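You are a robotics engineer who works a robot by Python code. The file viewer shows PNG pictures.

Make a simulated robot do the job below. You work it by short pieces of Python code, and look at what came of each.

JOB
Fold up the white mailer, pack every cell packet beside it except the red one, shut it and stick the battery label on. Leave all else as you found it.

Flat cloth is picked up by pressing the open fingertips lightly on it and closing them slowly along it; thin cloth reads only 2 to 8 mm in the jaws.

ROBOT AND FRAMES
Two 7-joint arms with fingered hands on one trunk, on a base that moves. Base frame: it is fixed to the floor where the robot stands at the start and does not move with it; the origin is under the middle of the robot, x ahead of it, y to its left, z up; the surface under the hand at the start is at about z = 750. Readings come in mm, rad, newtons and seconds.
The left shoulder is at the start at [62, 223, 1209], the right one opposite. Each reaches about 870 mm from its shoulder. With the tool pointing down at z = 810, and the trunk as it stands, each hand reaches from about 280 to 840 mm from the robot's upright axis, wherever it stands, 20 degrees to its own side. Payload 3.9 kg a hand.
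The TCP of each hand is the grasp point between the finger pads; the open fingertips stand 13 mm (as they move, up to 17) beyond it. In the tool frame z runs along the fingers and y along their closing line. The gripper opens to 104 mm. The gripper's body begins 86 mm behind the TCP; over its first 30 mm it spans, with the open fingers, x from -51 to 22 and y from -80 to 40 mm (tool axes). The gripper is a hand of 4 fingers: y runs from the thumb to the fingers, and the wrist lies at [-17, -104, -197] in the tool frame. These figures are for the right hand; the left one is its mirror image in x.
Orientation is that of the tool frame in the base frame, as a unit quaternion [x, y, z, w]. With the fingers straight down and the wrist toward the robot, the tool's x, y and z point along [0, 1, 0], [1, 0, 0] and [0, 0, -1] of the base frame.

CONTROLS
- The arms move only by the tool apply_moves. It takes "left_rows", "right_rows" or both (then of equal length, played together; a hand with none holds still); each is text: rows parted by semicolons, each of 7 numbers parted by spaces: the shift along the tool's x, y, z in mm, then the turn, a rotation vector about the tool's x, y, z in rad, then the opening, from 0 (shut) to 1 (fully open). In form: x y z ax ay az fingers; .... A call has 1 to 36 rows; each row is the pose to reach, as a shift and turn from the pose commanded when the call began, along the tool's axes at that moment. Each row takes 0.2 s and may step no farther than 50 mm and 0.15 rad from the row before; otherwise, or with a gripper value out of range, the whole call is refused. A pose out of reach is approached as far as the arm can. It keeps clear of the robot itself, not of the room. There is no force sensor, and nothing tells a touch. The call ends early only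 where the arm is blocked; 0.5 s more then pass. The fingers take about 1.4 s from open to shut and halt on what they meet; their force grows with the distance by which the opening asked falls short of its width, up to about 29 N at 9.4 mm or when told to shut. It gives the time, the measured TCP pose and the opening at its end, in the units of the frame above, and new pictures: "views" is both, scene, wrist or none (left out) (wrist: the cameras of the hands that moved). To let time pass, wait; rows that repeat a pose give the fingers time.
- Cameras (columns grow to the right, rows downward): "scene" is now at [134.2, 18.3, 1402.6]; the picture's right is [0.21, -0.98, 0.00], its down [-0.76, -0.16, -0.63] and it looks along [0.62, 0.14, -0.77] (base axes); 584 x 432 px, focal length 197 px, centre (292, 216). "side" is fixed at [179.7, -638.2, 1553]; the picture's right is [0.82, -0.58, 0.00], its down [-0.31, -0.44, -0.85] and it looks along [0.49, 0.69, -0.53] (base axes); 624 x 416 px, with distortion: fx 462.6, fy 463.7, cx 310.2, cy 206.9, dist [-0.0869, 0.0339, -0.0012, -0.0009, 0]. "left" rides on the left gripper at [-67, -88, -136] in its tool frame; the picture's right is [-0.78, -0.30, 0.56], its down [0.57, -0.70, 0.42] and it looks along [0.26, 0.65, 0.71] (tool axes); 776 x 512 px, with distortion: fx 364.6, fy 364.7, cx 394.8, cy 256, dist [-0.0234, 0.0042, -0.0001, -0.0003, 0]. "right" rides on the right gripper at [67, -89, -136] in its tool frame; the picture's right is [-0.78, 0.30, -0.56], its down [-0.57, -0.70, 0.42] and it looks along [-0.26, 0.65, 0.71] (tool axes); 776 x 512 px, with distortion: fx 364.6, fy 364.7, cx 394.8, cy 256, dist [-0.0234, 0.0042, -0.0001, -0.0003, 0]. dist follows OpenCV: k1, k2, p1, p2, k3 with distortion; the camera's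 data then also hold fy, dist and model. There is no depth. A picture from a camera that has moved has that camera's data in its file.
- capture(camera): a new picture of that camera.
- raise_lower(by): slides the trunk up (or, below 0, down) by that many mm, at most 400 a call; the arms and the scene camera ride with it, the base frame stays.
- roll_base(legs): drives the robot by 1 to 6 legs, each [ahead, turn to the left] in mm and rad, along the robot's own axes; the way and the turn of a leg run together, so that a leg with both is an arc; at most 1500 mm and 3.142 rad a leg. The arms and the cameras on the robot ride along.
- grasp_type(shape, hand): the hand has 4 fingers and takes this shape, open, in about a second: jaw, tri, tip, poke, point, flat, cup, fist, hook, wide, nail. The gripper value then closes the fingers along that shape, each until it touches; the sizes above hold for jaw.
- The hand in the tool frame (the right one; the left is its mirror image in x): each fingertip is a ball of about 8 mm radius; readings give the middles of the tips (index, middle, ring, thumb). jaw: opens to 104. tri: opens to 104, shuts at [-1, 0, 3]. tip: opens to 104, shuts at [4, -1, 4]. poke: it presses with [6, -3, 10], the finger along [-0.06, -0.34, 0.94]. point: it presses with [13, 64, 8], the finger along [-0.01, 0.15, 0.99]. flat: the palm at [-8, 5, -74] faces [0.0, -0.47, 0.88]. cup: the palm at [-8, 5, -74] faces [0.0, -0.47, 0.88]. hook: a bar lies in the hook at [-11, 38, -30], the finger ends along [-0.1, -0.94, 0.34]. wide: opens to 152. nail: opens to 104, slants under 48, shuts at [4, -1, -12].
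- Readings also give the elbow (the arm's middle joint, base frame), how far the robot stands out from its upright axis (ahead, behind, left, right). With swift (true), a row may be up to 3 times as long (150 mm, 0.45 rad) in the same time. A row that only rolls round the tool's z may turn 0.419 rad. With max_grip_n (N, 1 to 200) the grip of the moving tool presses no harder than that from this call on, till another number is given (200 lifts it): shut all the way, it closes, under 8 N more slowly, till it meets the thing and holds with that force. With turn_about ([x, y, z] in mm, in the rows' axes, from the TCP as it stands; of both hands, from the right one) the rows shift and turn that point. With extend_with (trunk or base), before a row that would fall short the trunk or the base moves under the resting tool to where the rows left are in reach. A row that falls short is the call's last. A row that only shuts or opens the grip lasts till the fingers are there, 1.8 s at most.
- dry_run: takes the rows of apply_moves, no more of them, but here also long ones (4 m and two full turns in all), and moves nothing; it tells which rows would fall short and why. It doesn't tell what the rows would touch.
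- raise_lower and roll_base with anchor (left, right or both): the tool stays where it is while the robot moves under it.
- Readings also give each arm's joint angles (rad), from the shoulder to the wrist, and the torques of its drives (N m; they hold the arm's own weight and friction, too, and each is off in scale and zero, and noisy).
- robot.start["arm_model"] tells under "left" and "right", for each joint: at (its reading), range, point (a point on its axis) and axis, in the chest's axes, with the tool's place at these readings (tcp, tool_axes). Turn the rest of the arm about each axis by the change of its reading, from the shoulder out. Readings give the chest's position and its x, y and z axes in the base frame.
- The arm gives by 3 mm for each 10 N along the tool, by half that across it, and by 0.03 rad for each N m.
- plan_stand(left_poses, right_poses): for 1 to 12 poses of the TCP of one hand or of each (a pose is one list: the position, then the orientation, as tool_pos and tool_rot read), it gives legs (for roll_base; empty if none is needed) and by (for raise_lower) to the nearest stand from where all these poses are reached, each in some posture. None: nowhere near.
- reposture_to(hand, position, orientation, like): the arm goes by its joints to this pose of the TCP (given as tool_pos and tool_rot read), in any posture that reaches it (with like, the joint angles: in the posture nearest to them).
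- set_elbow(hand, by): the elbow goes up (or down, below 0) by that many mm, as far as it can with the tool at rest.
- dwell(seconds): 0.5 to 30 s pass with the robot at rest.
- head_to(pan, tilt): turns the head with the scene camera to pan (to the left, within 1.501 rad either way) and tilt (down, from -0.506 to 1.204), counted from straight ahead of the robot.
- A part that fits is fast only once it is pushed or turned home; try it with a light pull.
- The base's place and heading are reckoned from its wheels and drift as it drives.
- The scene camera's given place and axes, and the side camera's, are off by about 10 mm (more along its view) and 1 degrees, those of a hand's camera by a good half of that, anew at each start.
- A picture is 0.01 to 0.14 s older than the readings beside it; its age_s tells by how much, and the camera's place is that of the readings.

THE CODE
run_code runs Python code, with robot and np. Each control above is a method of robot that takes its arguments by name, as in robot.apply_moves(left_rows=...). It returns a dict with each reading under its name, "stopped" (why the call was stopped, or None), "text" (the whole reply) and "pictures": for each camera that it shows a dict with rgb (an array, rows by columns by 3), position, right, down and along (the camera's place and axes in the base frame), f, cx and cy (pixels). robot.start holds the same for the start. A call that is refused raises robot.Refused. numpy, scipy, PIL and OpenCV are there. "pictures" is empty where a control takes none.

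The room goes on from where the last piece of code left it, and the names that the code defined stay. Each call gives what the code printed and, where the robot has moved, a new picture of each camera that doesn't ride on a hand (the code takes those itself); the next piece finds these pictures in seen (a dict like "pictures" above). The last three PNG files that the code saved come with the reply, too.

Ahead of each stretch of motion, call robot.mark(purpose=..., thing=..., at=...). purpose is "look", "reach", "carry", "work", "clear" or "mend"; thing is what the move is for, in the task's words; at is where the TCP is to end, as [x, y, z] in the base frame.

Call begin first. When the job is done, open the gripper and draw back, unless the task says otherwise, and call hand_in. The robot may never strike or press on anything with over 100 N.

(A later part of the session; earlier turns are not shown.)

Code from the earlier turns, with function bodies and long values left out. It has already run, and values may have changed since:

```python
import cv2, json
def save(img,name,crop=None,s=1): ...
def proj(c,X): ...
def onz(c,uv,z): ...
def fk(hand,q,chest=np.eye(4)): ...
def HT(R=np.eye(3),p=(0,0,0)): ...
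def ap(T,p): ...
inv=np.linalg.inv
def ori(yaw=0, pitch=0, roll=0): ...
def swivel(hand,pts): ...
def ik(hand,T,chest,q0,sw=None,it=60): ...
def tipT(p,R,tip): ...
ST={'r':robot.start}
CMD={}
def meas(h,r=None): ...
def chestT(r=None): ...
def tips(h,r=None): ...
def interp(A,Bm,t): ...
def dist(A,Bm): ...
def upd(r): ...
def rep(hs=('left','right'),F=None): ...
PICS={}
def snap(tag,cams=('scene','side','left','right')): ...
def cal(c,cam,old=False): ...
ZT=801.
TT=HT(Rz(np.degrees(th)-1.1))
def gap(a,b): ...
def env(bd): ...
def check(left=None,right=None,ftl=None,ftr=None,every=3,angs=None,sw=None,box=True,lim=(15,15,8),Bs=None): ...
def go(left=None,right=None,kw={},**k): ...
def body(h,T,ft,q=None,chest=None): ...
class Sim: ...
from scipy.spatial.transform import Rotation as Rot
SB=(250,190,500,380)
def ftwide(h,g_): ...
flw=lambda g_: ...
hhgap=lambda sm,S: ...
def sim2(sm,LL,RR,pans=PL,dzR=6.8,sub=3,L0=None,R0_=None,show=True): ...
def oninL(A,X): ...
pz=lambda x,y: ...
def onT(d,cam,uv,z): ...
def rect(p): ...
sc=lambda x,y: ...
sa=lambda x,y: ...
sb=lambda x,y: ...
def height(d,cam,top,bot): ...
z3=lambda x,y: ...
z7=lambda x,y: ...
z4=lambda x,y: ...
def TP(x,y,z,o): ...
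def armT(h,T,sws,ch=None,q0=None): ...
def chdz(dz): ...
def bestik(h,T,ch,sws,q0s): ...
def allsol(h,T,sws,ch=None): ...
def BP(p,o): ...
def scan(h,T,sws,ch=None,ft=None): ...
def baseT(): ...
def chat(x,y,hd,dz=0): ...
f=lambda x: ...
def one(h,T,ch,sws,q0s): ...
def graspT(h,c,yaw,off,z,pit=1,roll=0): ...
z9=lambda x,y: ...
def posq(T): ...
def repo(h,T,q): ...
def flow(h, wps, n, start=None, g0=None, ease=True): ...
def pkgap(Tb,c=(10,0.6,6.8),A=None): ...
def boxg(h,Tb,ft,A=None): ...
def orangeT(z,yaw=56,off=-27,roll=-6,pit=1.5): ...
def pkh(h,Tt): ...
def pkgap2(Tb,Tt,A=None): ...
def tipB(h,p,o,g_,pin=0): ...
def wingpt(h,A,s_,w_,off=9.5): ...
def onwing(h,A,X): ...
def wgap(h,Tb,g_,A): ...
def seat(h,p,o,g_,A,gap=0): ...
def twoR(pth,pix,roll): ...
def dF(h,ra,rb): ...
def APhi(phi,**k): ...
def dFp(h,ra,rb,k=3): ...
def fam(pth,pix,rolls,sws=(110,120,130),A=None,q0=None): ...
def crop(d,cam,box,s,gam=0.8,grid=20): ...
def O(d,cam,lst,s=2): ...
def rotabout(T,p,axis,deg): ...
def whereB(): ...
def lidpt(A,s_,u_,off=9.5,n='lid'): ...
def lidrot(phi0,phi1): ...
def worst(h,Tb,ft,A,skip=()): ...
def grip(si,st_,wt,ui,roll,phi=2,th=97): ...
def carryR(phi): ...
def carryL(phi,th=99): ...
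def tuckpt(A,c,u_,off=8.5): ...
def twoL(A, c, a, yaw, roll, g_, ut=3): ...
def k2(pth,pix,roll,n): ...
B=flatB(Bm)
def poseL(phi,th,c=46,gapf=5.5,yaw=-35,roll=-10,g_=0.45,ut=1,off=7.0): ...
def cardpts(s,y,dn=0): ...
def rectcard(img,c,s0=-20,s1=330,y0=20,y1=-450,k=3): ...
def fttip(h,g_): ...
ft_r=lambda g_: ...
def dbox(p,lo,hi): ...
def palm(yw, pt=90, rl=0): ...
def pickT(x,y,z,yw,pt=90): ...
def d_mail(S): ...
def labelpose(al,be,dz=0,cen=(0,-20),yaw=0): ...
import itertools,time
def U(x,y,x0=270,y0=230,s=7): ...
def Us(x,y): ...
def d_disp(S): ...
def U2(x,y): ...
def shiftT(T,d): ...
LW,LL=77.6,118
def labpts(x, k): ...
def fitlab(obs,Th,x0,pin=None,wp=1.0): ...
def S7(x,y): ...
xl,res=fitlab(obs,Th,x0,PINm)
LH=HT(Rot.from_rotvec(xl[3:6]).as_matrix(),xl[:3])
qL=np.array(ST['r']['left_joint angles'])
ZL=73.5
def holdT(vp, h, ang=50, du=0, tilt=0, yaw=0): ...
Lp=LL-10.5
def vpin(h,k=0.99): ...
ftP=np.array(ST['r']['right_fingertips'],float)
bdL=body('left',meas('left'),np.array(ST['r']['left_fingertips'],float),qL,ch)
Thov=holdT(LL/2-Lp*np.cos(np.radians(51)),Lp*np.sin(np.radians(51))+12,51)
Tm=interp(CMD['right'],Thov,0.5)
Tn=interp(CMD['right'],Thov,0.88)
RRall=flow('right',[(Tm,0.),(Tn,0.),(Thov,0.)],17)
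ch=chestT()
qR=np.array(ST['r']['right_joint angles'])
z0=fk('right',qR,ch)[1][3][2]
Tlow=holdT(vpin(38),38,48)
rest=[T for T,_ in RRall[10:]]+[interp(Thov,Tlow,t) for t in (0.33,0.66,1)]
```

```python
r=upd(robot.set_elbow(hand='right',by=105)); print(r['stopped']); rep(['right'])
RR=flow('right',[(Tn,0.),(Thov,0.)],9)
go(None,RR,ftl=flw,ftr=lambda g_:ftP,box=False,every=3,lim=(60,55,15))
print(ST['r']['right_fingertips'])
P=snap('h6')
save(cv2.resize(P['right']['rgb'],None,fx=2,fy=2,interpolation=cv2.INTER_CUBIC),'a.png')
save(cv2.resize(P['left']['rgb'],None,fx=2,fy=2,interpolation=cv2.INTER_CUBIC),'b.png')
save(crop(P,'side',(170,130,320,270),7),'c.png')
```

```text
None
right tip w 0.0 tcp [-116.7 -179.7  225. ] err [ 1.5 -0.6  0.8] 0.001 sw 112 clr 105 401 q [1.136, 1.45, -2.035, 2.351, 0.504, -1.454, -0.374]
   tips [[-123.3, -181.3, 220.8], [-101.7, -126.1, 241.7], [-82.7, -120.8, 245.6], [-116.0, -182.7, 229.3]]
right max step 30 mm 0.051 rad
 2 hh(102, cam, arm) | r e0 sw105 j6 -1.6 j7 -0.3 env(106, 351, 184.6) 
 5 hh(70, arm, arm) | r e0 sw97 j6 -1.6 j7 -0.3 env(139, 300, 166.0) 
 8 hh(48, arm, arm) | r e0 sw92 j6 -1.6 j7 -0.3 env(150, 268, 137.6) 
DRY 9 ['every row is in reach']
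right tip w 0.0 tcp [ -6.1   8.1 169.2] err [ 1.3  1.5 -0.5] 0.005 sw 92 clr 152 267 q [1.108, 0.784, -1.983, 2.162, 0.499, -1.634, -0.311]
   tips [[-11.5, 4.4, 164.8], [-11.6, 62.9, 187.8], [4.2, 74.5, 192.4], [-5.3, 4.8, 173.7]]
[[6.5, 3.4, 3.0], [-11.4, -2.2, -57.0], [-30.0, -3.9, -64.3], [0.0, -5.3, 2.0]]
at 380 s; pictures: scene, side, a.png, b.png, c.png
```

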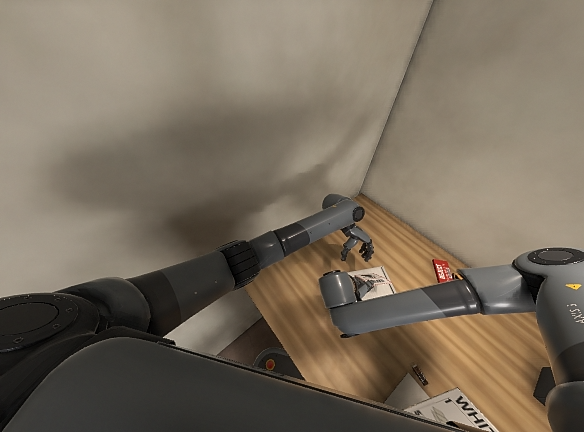

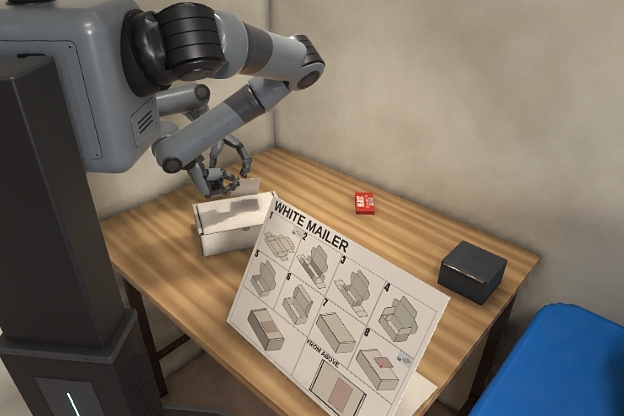

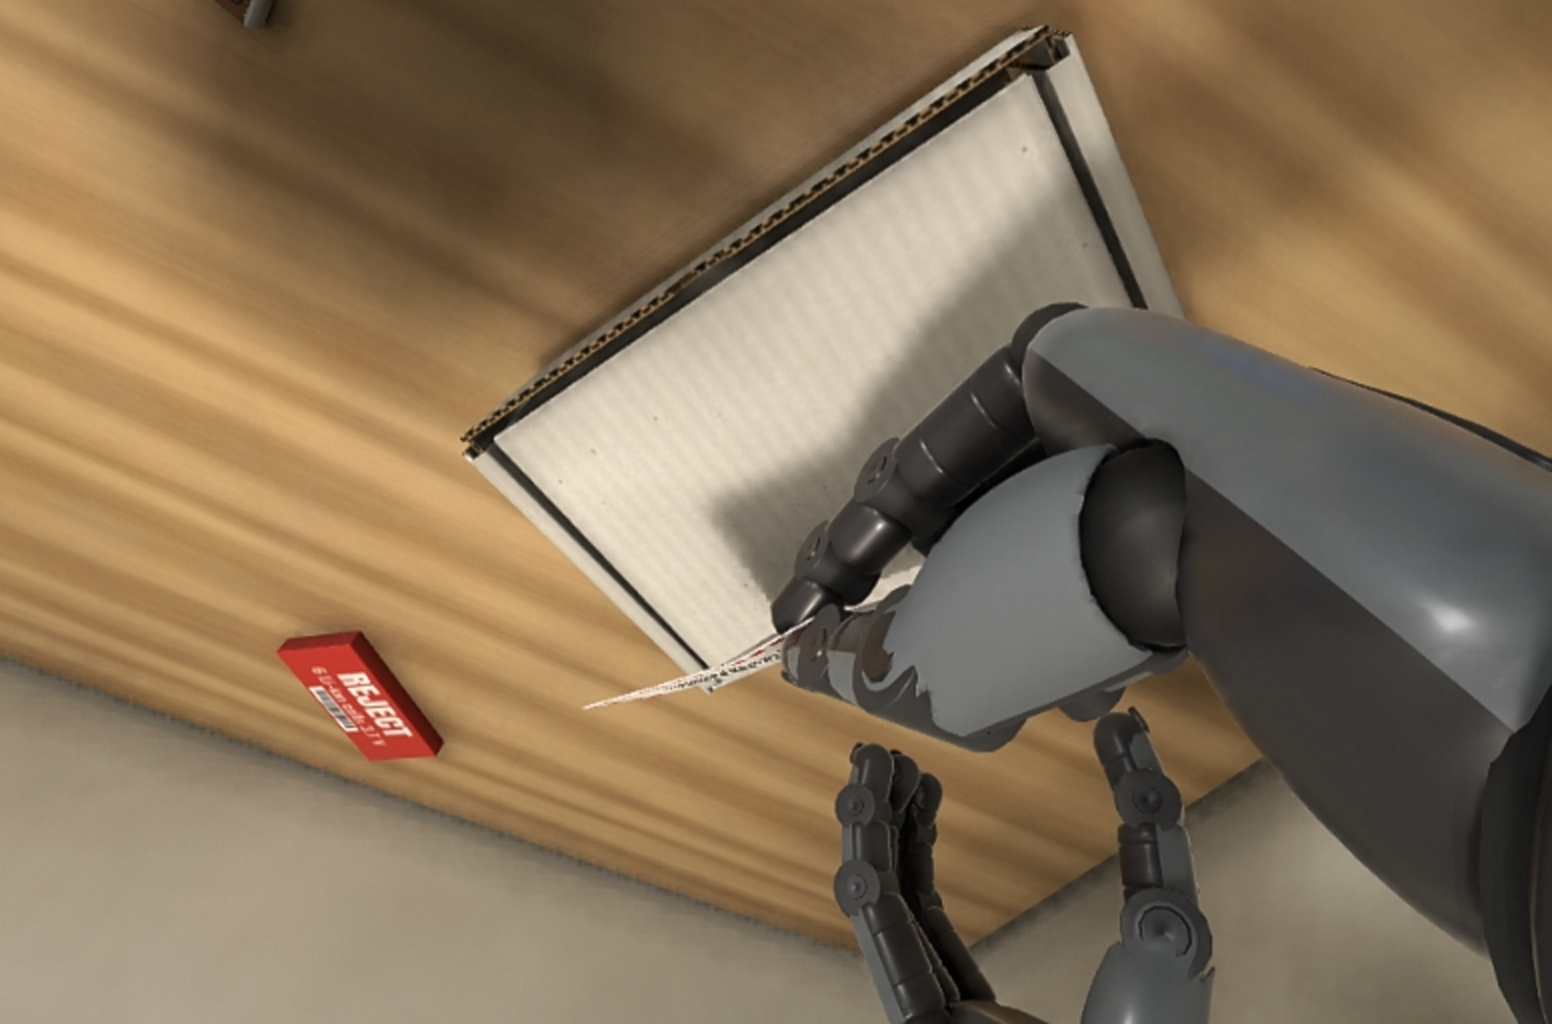

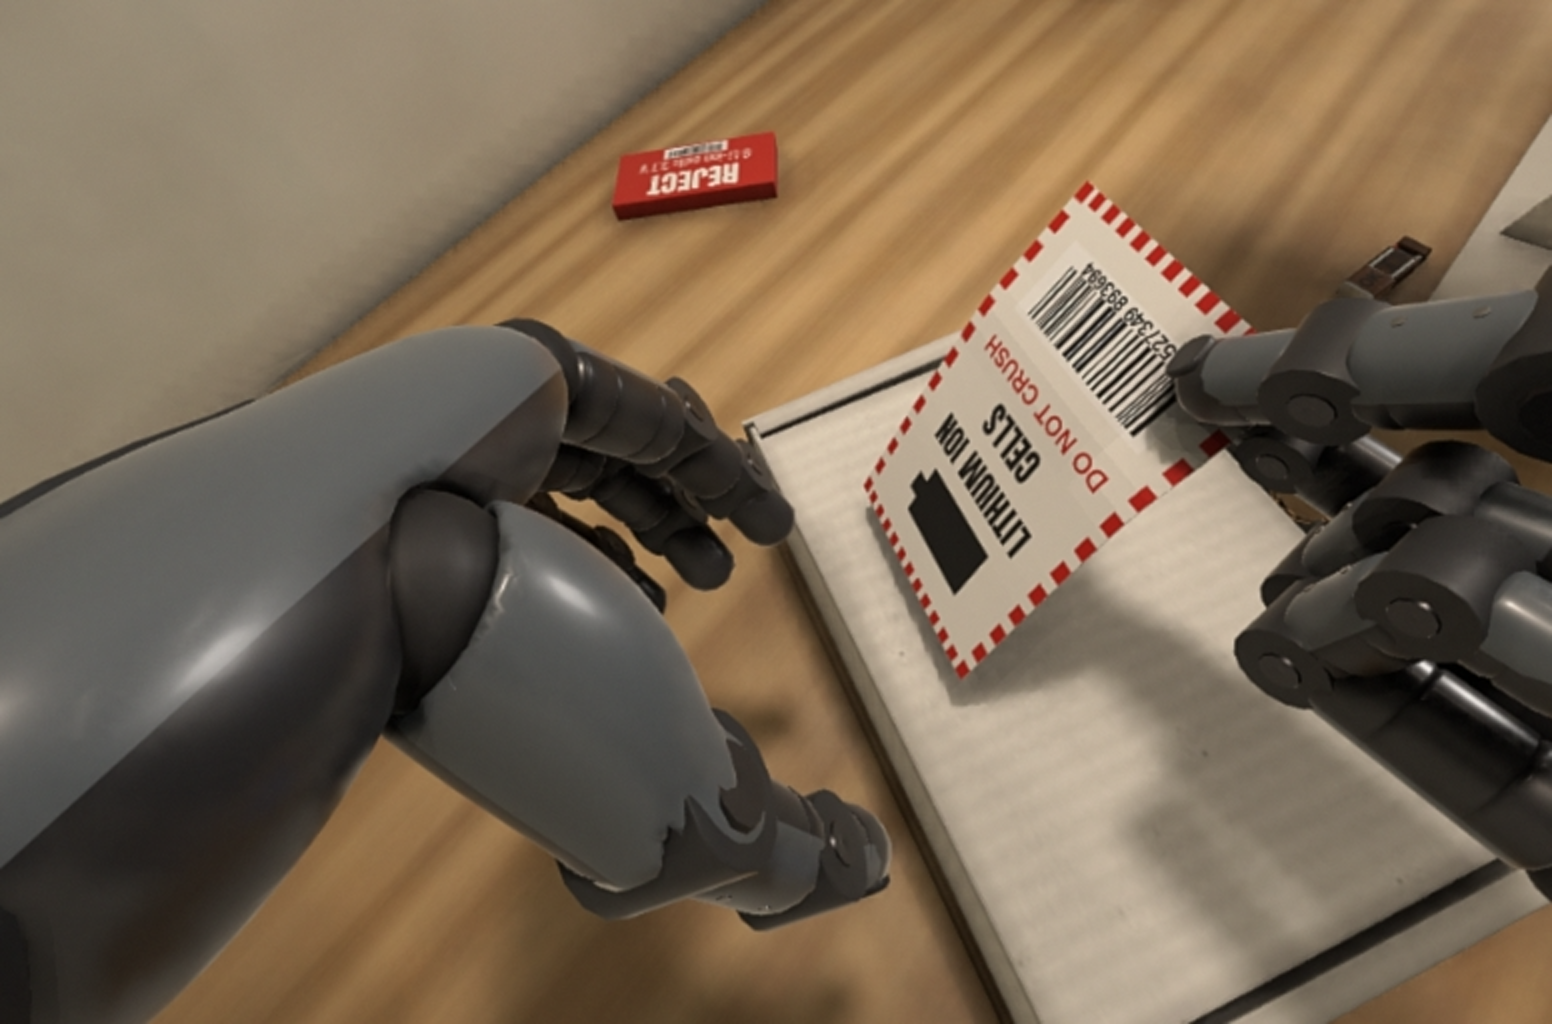

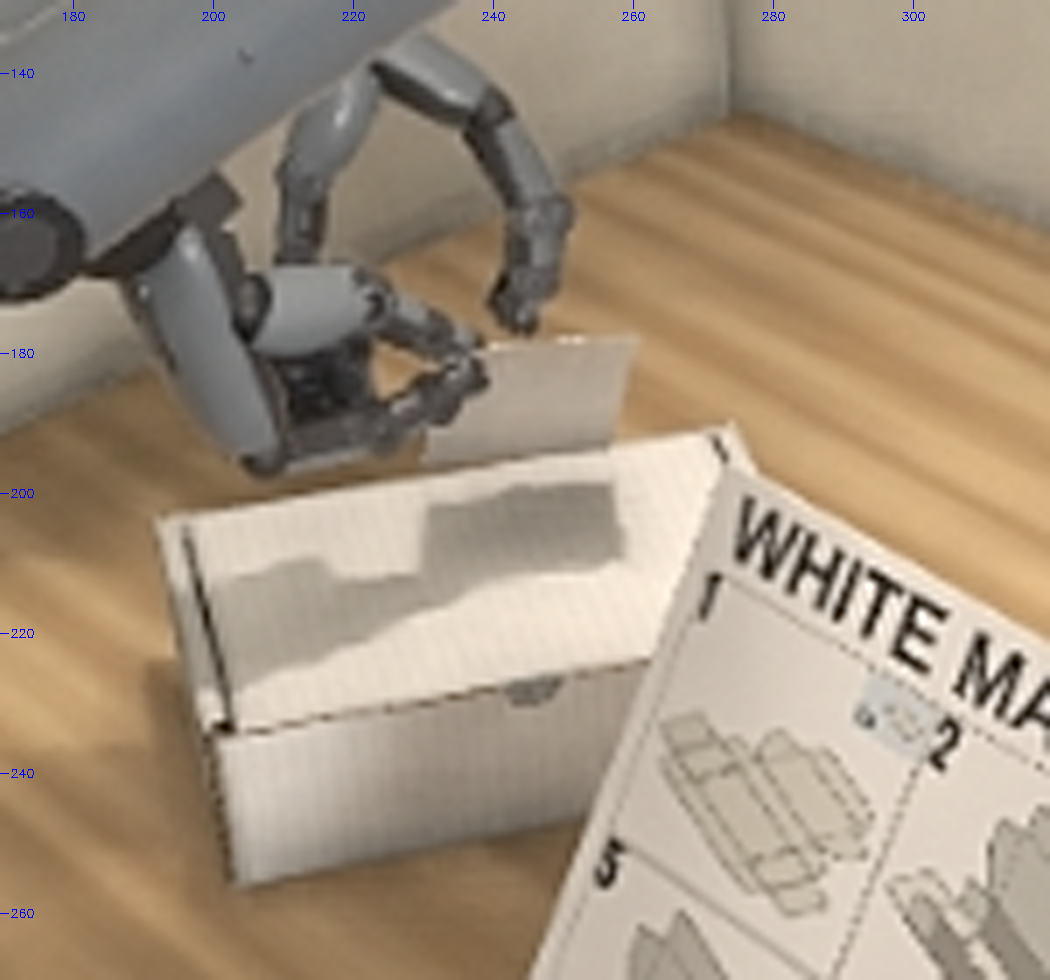

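```python
cl=cal(P['left'],'left'); cs=cal(P['side'],'side'); cr=cal(P['right'],'right'); Th=meas('right'); ft=np.array(ST['r']['right_fingertips'],float); PINm=(ft[0]+ft[3])/2
def onB(c,uv,z): return ap(inv(B),onz(c,np.array(uv,float),ZT+z))[:,:2].round(1)
print('right cam lid corners',onB(cr,[U2(1028,74),U2(495,438)],73).tolist(),'walls',onB(cr,[U2(1072,35),U2(466,456),U2(708,692)],74.7).tolist())
P0=PICS['h1']; c0=cal(P0['left'],'left'); U15=lambda x,y:(np.array([x,y])+.5)/1.5-.5
print('left cam lid corners',onB(c0,[U15(817,231),U15(570,331),U15(905,768)],73).tolist(),'walls',onB(c0,[U15(808,211),U15(560,316),U15(1164,672)],74.7).tolist())
def S7b(x,y): return np.array([170+(x+.5)/7-.5,130+(y+.5)/7-.5])
off=np.mean([S7b(*uv)-proj(cs,ap(B,np.array([p])))[0] for uv,p in (((157,519),(75,119,74.7)),((733,424),(75,-119,74.7)))],0); print('side off',off)
obs=[(cl,(0,LW),U2(1087,180),1),(cl,(LL,LW),U2(863,486),1),(cl,(LL,0),U2(963,680),1),(cs,(0,LW),S7b(638,337)-off,2),(cs,(LL,LW),S7b(610,445)-off,2),(cs,(LL,0),S7b(423,464)-off,2),(cr,(0,LW),U2(582,709),0.7)]
xl,res=fitlab(obs,Th,xl,PINm,wp=0.5); print(res)
LH=HT(Rot.from_rotvec(xl[3:6]).as_matrix(),xl[:3]); LB=inv(B)@Th@LH
print('curv',xl[6],'corners',ap(LB,labpts([(0,0),(0,LW),(LL,LW),(LL,0)],xl[6])).round(1).tolist(),'pinch on label',ap(inv(LH),PINm).round(1))
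print('axes in B: long',LB[:3,0].round(3),'width',LB[:3,1].round(3))
```

```text
right cam lid corners [[-70.7, 110.6], [-73.6, -98.2]] walls [[-72.7, 123.0], [-74.6, -112.7], [74.0, -114.1]]
left cam lid corners [[-70.8, -103.4], [73.2, -108.2], [40.7, 108.8]] walls [[-74.3, -117.2], [74.4, -118.7], [-49.7, 118.7]]
side off [-0.6 -0.3]
[ 2.  -1.9 -2.2  1.2 -2.   3.9  1.1 -0.9  1.4  3.5  0.2  4.5 -3.2  1.8  0.2  0.1 -0.1  0. ]
curv 0.0 corners [[-14.6, 15.7, 177.7], [-18.9, -61.7, 175.8], [52.2, -63.4, 81.7], [56.5, 14.1, 83.6]] pinch on label [ 10.6 -11.    0.5]
axes in B: long [ 0.6 -0.  -0.8] width [0.1 1.  0. ]
at 380 s; pictures: none, as the robot has not moved
```

```python
ch=chestT(); qR=np.array(ST['r']['right_joint angles']); qL=np.array(ST['r']['left_joint angles']); ftP=np.array(ST['r']['right_fingertips'],float)
UC=-19; Lp=LL-10.6
Tlow=holdT(vpin(39)+0.5,39,46,yaw=-0.7)
q=qR.copy()
for t in (0.33,0.66,1): q,e=ik('right',interp(CMD['right'],Tlow,t),ch,q)
qlow=q; bdR=body('right',Tlow,ftP,q,ch); print('right',q.round(2),env(bdR),d_mail(bdR[0]),'sw',swivel('right',fk('right',q,ch)[1]))
res=[]
for yaw,pt,rl,g_ in itertools.product((-75,-90,-105,-120),(0,10,20),(-4,-15,-26),(0.3,)):
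    f=ftwide('left',g_); Tb=tipT((47,-10 if pt else 2,80),ori(yaw,pt,rl),f[3]); X=ap(Tb,f)
    low=min([X[i,2] for i in range(3) if X[i,0]<84]+[99])
    if low<78: continue
    q=qL.copy()
    for t in (0.33,0.66,1): q,e=ik('left',interp(CMD['left'],B@Tb,t),ch,q,it=25)
    if e>1: continue
    bd=body('left',B@Tb,f,q,ch); res.append((gap(bd,bdR),env(bd)[1],(yaw,pt,rl),X.round(0).astype(int).tolist(),q.round(1).tolist()))
res.sort(key=lambda x:-x[0][0])
for x in res: print(x)
```

```text
right [ 1.   0.7 -2.1  2.   0.2 -1.6 -0.1] (93, 311, 79.4) 4.4 sw 88.84530138489995
((75, 't2', 'r1'), 122, (-105, 20, -26), [[32, -67, 102], [50, -72, 93], [70, -76, 87], [47, -10, 80]], [0.7, -0.1, -0.6, 0.8, 1.4, -1.0, -0.9])
((72, 'iT', 'tT'), 141, (-120, 10, -15), [[11, -60, 91], [27, -70, 86], [46, -80, 85], [47, -10, 80]], [0.9, -0.2, -0.7, 0.6, 1.3, -1.1, -1.1])
((71, 'iT', 'tT'), 128, (-120, 20, -15), [[14, -59, 102], [31, -69, 97], [50, -79, 95], [47, -10, 80]], [0.8, -0.2, -0.6, 0.7, 1.4, -1.1, -1.2])
((60, 'cam', 'palm'), 117, (-120, 20, -4), [[11, -57, 101], [28, -68, 99], [47, -77, 102], [47, -10, 80]], [0.6, -0.1, -0.8, 1.0, 1.3, -0.9, -1.2])
((56, 'arm', 'arm'), 125, (-105, 10, -15), [[25, -68, 91], [44, -73, 86], [64, -78, 85], [47, -10, 80]], [0.6, -0.1, -0.8, 1.0, 1.1, -0.9, -0.7])
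((54, 'cam', 'palm'), 122, (-105, 20, -15), [[28, -66, 102], [47, -72, 97], [68, -76, 95], [47, -10, 80]], [0.5, -0.1, -0.7, 1.1, 1.2, -0.9, -0.9])
((53, 'cam', 'palm'), 129, (-90, 20, -26), [[47, -69, 102], [66, -70, 93], [86, -68, 87], [47, -10, 80]], [0.4, -0.1, -0.7, 1.1, 1.2, -0.7, -0.6])
((53, 'arm', 'arm'), 121, (-120, 10, -4), [[9, -59, 90], [26, -70, 89], [45, -80, 91], [47, -10, 80]], [0.7, -0.1, -0.9, 1.0, 1.1, -1.0, -1.0])
((30, 'arm', 'arm'), 126, (-90, 10, -15), [[41, -72, 91], [60, -72, 86], [82, -71, 85], [47, -10, 80]], [0.5, -0.1, -0.8, 1.1, 0.8, -0.8, -0.3])
((30, 'arm', 'arm'), 119, (-105, 10, -4), [[23, -67, 90], [42, -73, 89], [63, -78, 91], [47, -10, 80]], [0.5, -0.0, -0.9, 1.2, 0.9, -0.8, -0.6])
((29, 'cam', 'palm'), 128, (-90, 20, -15), [[43, -69, 102], [63, -70, 97], [84, -68, 95], [47, -10, 80]], [0.4, -0.0, -0.8, 1.2, 0.9, -0.6, -0.5])
((29, 'cam', 'palm'), 117, (-105, 20, -4), [[24, -65, 101], [44, -71, 99], [65, -75, 102], [47, -10, 80]], [0.5, -0.0, -0.8, 1.2, 1.1, -0.7, -0.8])
((27, 'arm', 'arm'), 136, (-75, 10, -26), [[59, -71, 92], [77, -66, 84], [97, -60, 78], [47, -10, 80]], [0.4, -0.1, -0.8, 1.2, 0.8, -0.7, -0.1])
((18, 'arm', 'arm'), 145, (-75, 20, -26), [[63, -67, 102], [80, -63, 93], [100, -56, 87], [47, -10, 80]], [0.3, -0.0, -0.8, 1.3, 0.8, -0.5, -0.2])
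((1, 'arm', 'arm'), 128, (-90, 10, -4), [[38, -72, 90], [59, -72, 89], [80, -71, 91], [47, -10, 80]], [0.4, -0.0, -1.0, 1.2, 0.6, -0.7, -0.2])
((-1, 'arm', 'arm'), 130, (-90, 20, -4), [[39, -69, 101], [59, -70, 99], [81, -68, 102], [47, -10, 80]], [0.3, 0.0, -0.9, 1.3, 0.6, -0.5, -0.4])
((-2, 'arm', 'arm'), 141, (-75, 10, -15), [[57, -71, 91], [76, -67, 86], [96, -60, 85], [47, -10, 80]], [0.4, -0.1, -0.9, 1.2, 0.5, -0.7, 0.1])
((-12, 'arm', 'arm'), 155, (-75, 20, -15), [[59, -68, 102], [78, -63, 97], [98, -57, 95], [47, -10, 80]], [0.3, -0.1, -0.8, 1.3, 0.4, -0.5, -0.0])
((-31, 'arm', 'arm'), 150, (-75, 10, -4), [[55, -72, 90], [74, -67, 89], [95, -61, 91], [47, -10, 80]], [0.4, -0.1, -1.0, 1.2, 0.2, -0.7, 0.2])
((-37, 'arm', 'arm'), 170, (-75, 20, -4), [[55, -69, 101], [74, -64, 99], [95, -57, 102], [47, -10, 80]], [0.2, -0.1, -0.9, 1.3, 0.1, -0.5, 0.1])
at 380 s; pictures: none, as the robot has not moved
```

```python
import inspect
P=snap('c0')
save(P['left']['rgb'],'a.png',s=1.5); save(P['side']['rgb'],'b.png',s=2); save(crop(P,'scene',SB,5),'c.png')
print(SB)
print(ap(inv(B),tips('right')), ap(inv(B),tips('left')))
print(ftP)
```

```text
(250, 190, 500, 380)
[[-11.5   4.4 164.8]
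 [-11.6  62.9 187.8]
 [  4.2  74.5 192.4]
 [ -5.3   4.8 173.7]] [[ 87.7 -37.4 132.1]
 [108.  -36.1 124.1]
 [128.7 -37.1 118. ]
 [102.7  47.5 140.5]]
[[  6.5   3.4   3. ]
 [-11.4  -2.2 -57. ]
 [-30.   -3.9 -64.3]
 [  0.   -5.3   2. ]]
at 380 s; pictures: a.png, b.png, c.png
```

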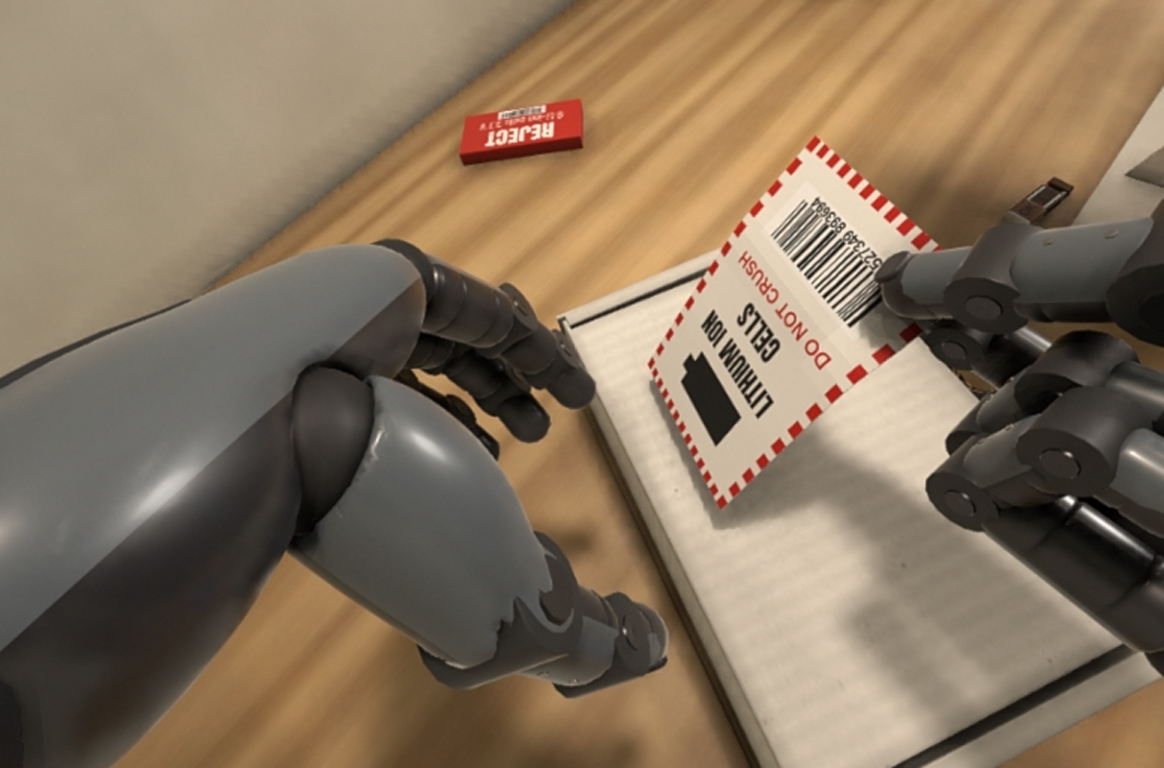

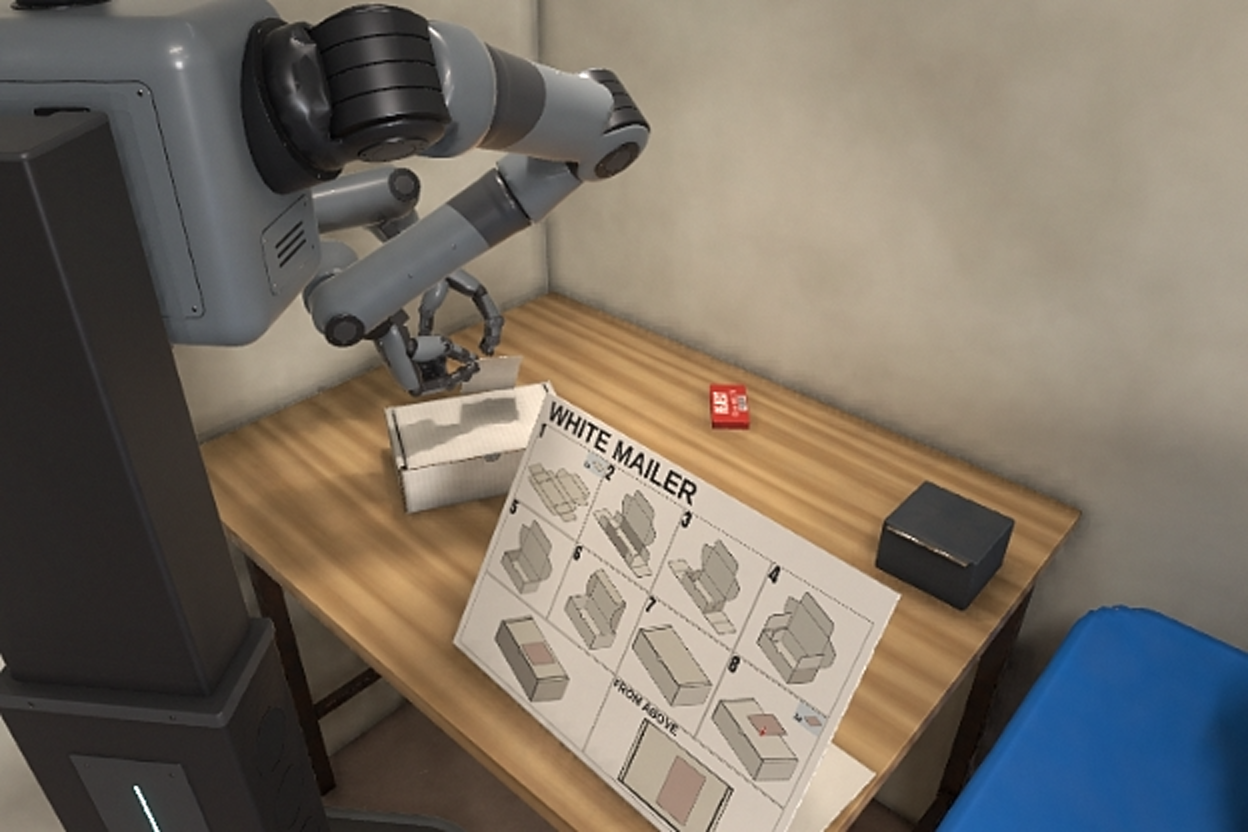

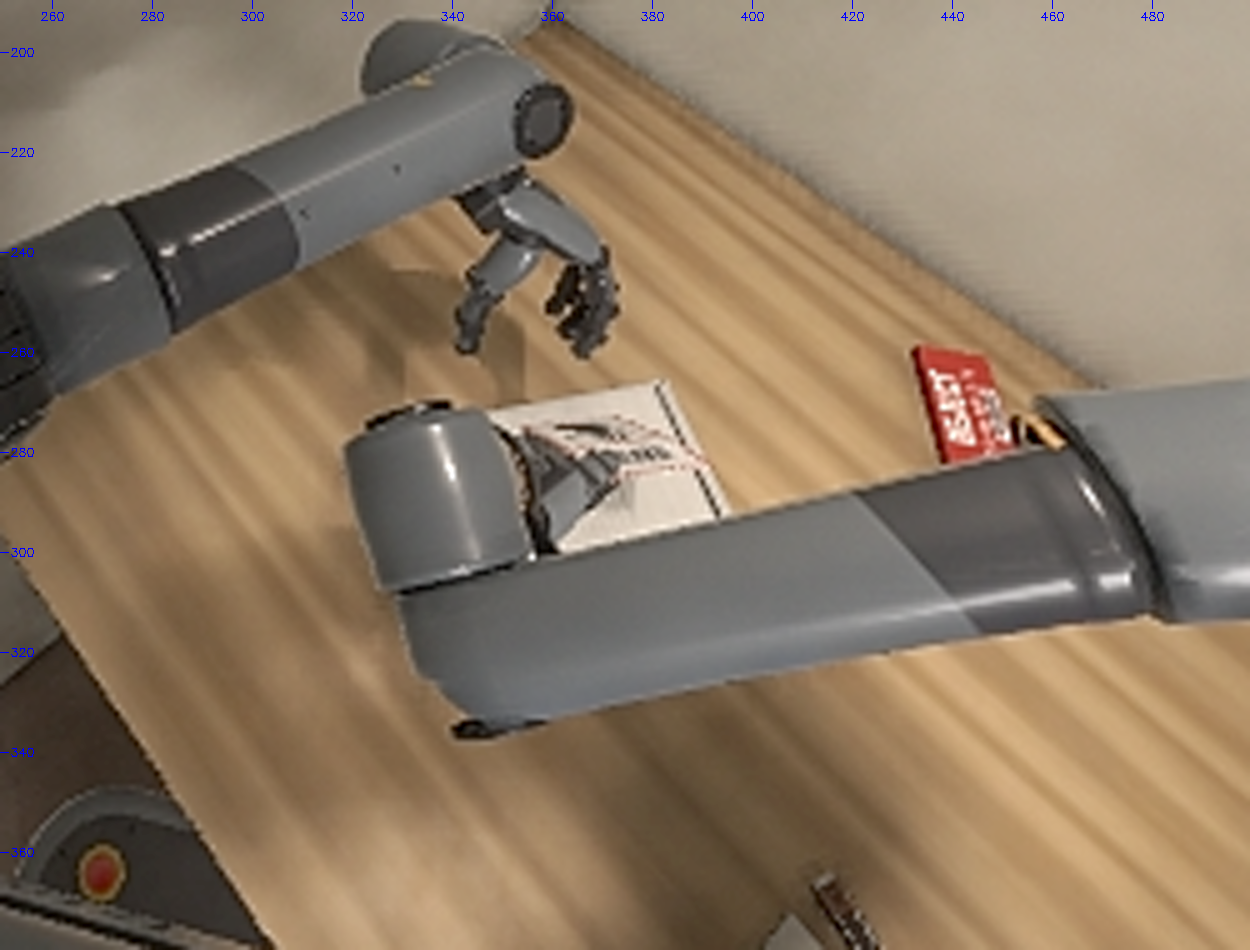

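```python
cl=cal(P,'left') if 'P' in inspect.signature(cal).parameters or len(inspect.signature(cal).parameters)>1 else None
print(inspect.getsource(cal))
print(onB(cl,[(722/1.5,508/1.5),(650/1.5,365/1.5)],82), onB(cl,[(722/1.5,508/1.5),(650/1.5,365/1.5)],78))
print('lid corners',onB(cl,[(570/1.5,325/1.5),(768/1.5,760/1.5),(712/1.5,265/1.5),(1120/1.5,645/1.5),(900/1.5,765/1.5)],73.5))
print(dist(CMD['right'],holdT(-8,95.5,53,yaw=-0.7)), ap(inv(B)@CMD['right'],PINm))
for h_,a_ in [(86,53),(70,51),(55,48),(42,46),(40,46),(41,40),(41,35),(36,30)]:
    T=holdT(vpin(h_)+0.5,h_,a_,yaw=-0.7); bd=body('right',T,ftP); X=ap(inv(B),bd[0][:,:3]); zz=X[:,2]-bd[0][:,3]; 
    print(h_,a_,round(vpin(h_),1),'lowest',zz.min().round(1)-ZL,bd[1][zz.argmin()],X[zz.argmin()])
```

```text
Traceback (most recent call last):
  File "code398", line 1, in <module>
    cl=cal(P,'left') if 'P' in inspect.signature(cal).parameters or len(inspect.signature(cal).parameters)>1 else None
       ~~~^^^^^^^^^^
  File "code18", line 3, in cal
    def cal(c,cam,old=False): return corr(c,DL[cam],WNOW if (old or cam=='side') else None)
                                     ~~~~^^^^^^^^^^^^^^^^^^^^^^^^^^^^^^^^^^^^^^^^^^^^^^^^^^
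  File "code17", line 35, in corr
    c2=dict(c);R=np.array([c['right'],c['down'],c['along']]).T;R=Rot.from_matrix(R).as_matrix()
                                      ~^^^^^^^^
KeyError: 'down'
at 380 s; pictures: none, as the robot has not moved
```

```python
cl=cal(P['left'],'left')
print(onB(cl,[(722/1.5,508/1.5),(650/1.5,365/1.5)],82), onB(cl,[(722/1.5,508/1.5),(650/1.5,365/1.5)],78))
print('lid corners',onB(cl,[(570/1.5,325/1.5),(768/1.5,760/1.5),(712/1.5,265/1.5),(1120/1.5,645/1.5),(900/1.5,765/1.5)],73.5))
print(dist(CMD['right'],holdT(-8,95.5,53,yaw=-0.7)), ap(inv(B)@CMD['right'],PINm))
for h_,a_ in [(86,53),(70,51),(55,48),(42,46),(40,46),(41,40),(41,35),(36,30),(36,55)]:
    T=holdT(vpin(h_)+0.5,h_,a_,yaw=-0.7); bd=body('right',T,ftP); X=ap(inv(B),bd[0][:,:3]); zz=X[:,2]-bd[0][:,3]; 
    print(h_,a_,round(vpin(h_),1),'lowest',(zz.min()-ZL).round(1),bd[1][zz.argmin()],X[zz.argmin()])
```

```text
[[ 53.7  11.6]
 [ 49.4 -62.2]] [[ 52.9  10.5]
 [ 48.6 -64.6]]
lid corners [[  73.3 -109.3]
 [  80.8   91. ]
 [  -9.  -108.3]
 [ -42.8  108.3]
 [  43.2  108.2]]
(np.float64(6.113287384492959), np.float64(0.051463313760519803)) [ -9.7   3.  169.7]
86 53 -4.7 lowest 52.6 m1 [ -2.8  51.7 136.1]
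70 51 -21.6 lowest 36.7 m1 [-18.9  51.7 120.2]
55 48 -32.3 lowest 21.8 m1 [-28.4  51.7 105.3]
42 46 -38.9 lowest 8.9 m1 [-34.1  51.7  92.4]
40 46 -39.7 lowest 6.9 m1 [-35.   51.7  90.4]
41 40 -39.3 lowest 8.3 i1 [-51.5  43.8  91.8]
41 35 -39.3 lowest 7.2 i1 [-49.5  43.8  90.7]
36 30 -41.2 lowest 1.4 i1 [-49.3  43.7  84.9]
36 55 -41.2 lowest 2.6 m1 [-40.1  51.8  86.1]
at 380 s; pictures: none, as the robot has not moved
```

```python
T1=holdT(vpin(84)+0.5,84,52,yaw=-0.7)
R=flow('right',[(T1,0)],5)
robot.mark(purpose='carry',thing='battery label',at=Tlow[:3,3].tolist())
if go(None,R,ftl=flw,ftr=lambda g_:ftP,box=False,every=0,lim=(50,55,15)):
    P=snap('c1'); save(P['left']['rgb'],'a.png',crop=(340,60,776,512),s=2.5); save(P['right']['rgb'],'b.png',s=1.5); save(crop(P,'side',(170,140,300,270),8),'c.png')
```

```text
right max step 4 mm 0.015 rad
DRY 5 ['every row is in reach']
right tip w 0.0 tcp [ -4.4  14.3 157.4] err [0.1 1.9 0. ] 0.004 sw 91 clr 144 269 q [1.094, 0.74, -2.019, 2.124, 0.443, -1.634, -0.305]
   tips [[-9.7, 10.3, 153.0], [-12.7, 69.3, 174.7], [2.4, 81.6, 179.2], [-3.6, 11.2, 162.0]]
at 381 s; pictures: scene, side, a.png, b.png, c.png
```

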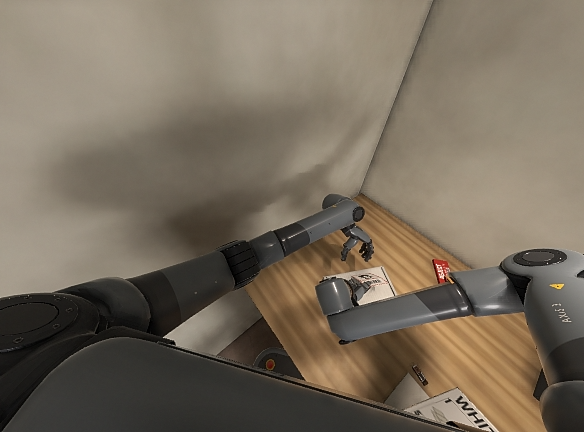

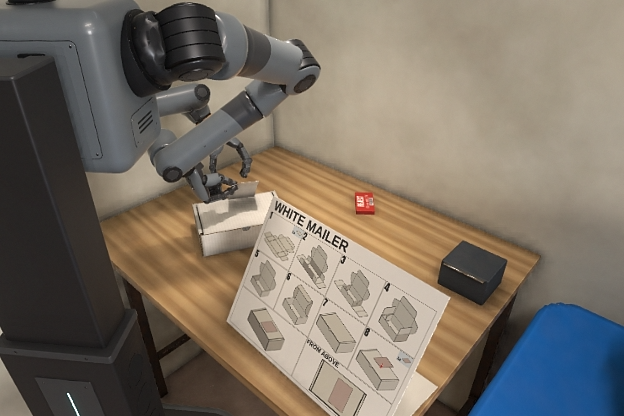

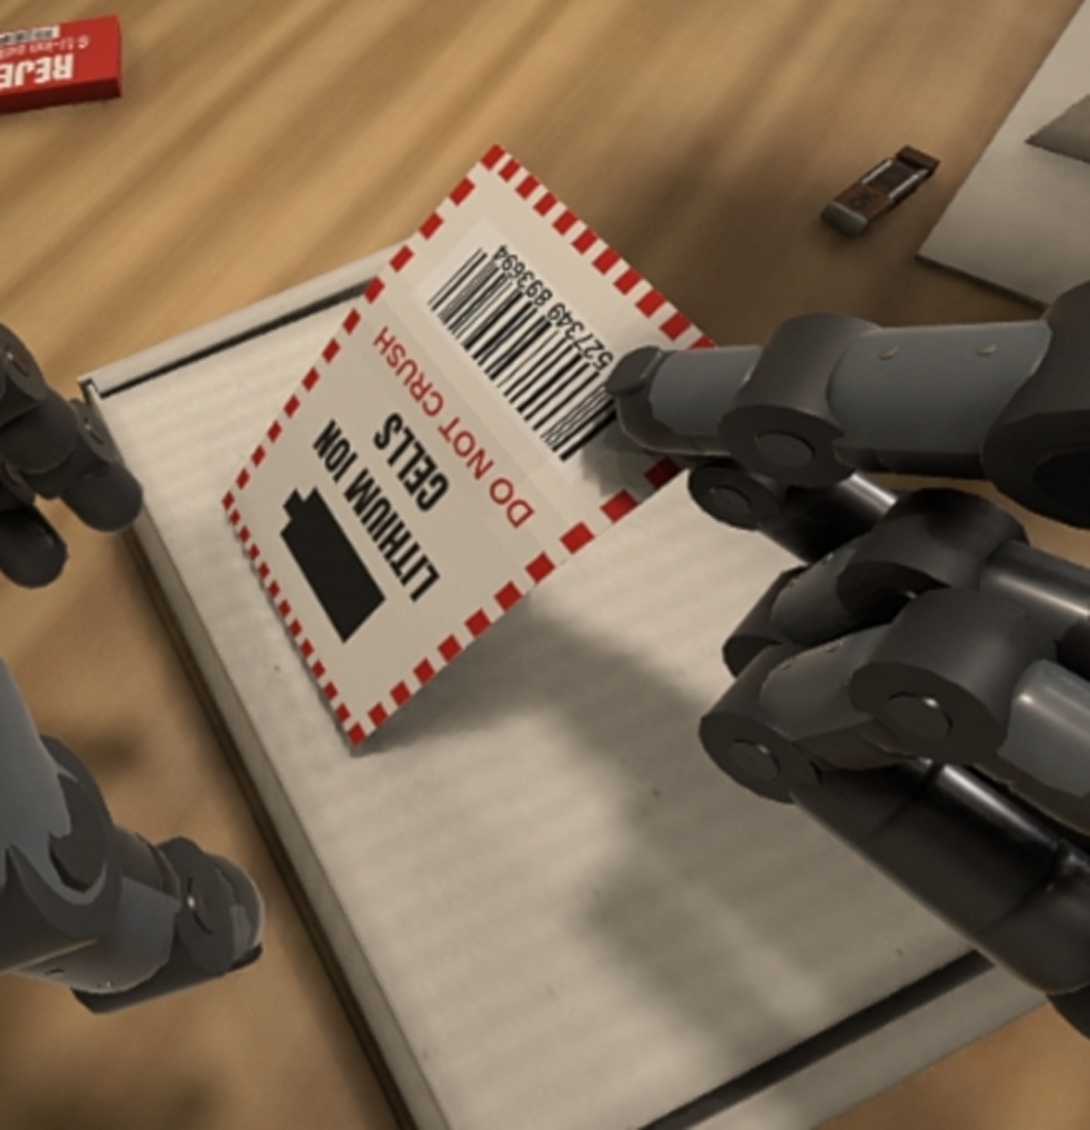

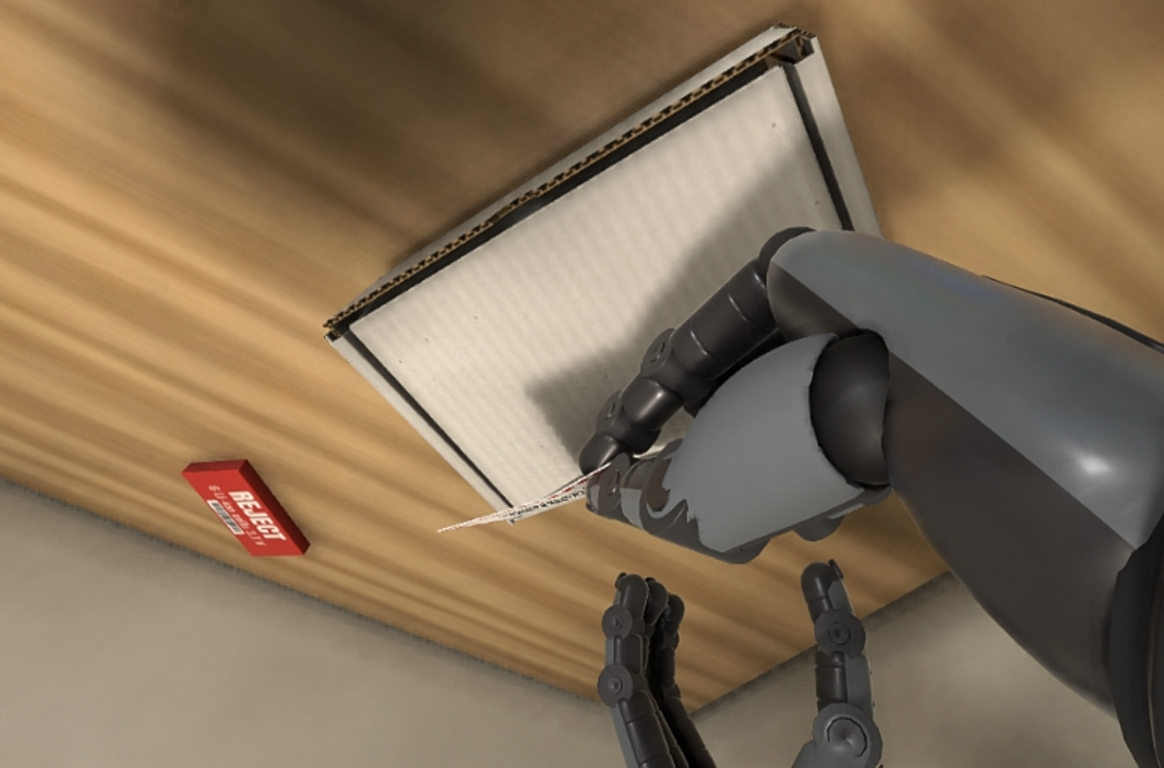

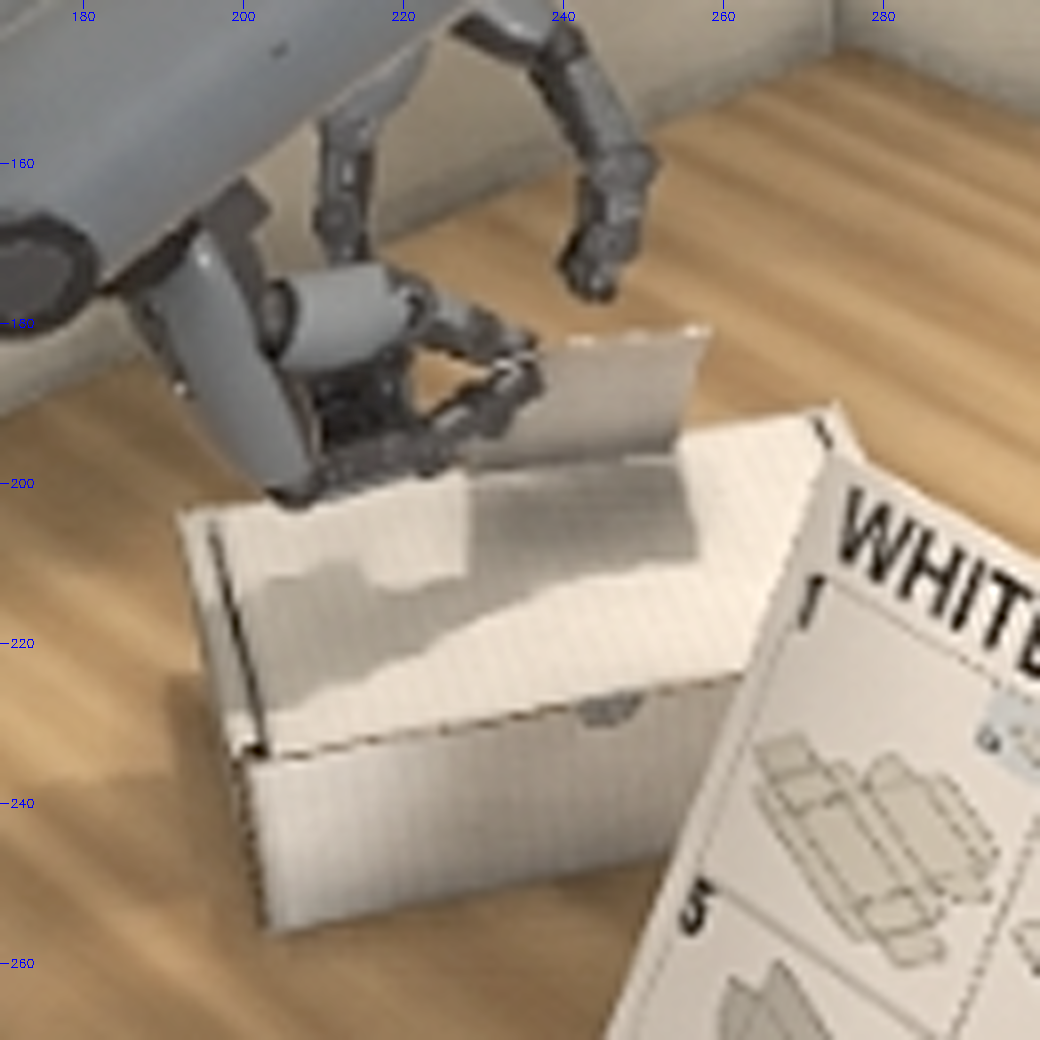

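```python
cl=cal(P['left'],'left')
def px(x,y,o=(340,60),s=2.5): return (o[0]+(x+.5)/s-.5,o[1]+(y+.5)/s-.5)
for z in (73.5,76): print(z,onB(cl,[px(358,746),px(222,500)],z))
print('shadow',onB(cl,[px(355,757)],73.5))
print('hinge edge',onB(cl,[px(102,398),px(443,1125),px(250,715)],73.5),'right edge',onB(cl,[px(106,397),px(368,287)],73.5),'left edge',onB(cl,[px(645,1125),px(975,950)],73.5))
wp=[(holdT(vpin(h_)+0.5,h_,a_,yaw=-0.7),0) for h_,a_ in [(72,50),(58,48),(48,46),(41,44)]]
R=flow('right',wp,10)
print(check(None,R,ftl=flw,ftr=lambda g_:ftP,box=False,every=3,lim=(50,55,15)))
```

```text
73.5 [[ 56.8  20.1]
 [ 56.4 -56.7]]
76 [[ 57.3  20.7]
 [ 56.8 -55.3]]
shadow [[58.8 22.1]]
hinge edge [[  73.6 -107.2]
 [  79.1   93. ]
 [  76.7    2.2]] right edge [[  72.3 -106.9]
 [ -18.5 -105.5]] left edge [[ 43.9 107.7]
 [-32.6 108.3]]
right max step 7 mm 0.021 rad
 2 hh(74, arm, arm) | r e0 sw91 j6 -1.6 j7 -0.3 env(127, 284, 113.2) 
 5 hh(96, arm, arm) | r e0 sw90 j6 -1.6 j7 -0.2 env(110, 299, 98.0) 
 8 hh(107, tT, r1) | r e0 sw89 j6 -1.6 j7 -0.1 env(92, 313, 83.2) 
 9 hh(108, tT, r1) | r e0 sw89 j6 -1.6 j7 -0.1 env(90, 315, 81.5) 
True
at 381 s; pictures: none, as the robot has not moved
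```

```python
wp=[(holdT(vpin(h_)+dv,h_,a_,yaw=-1.3),0) for h_,a_,dv in [(83,52,5),(72,50,4.5),(58,48,4),(48,46,3.5),(41,44,3.5)]]
R=flow('right',wp,11)
robot.mark(purpose='carry',thing='battery label',at=R[-1][0][:3,3].tolist())
if go(None,R,ftl=flw,ftr=lambda g_:ftP,box=False,every=0,lim=(50,55,15)):
    P=snap('c2'); save(P['left']['rgb'],'a.png',crop=(340,60,776,512),s=2.5); save(P['right']['rgb'],'b.png',s=1.5); save(crop(P,'side',(170,140,300,270),8),'c.png')
```

```text
right max step 7 mm 0.020 rad
DRY 11 ['every row is in reach']
right tip w 0.0 tcp [-33.2  12.3 115.2] err [ 0.3 -0.   0.5] 0.003 sw 89 clr 95 310 q [0.998, 0.698, -2.142, 2.04, 0.216, -1.627, -0.119]
   tips [[-37.9, 8.4, 110.1], [-43.0, 67.5, 130.8], [-28.4, 79.7, 137.4], [-33.1, 9.2, 119.9]]
at 384 s; pictures: scene, side, a.png, b.png, c.png
```

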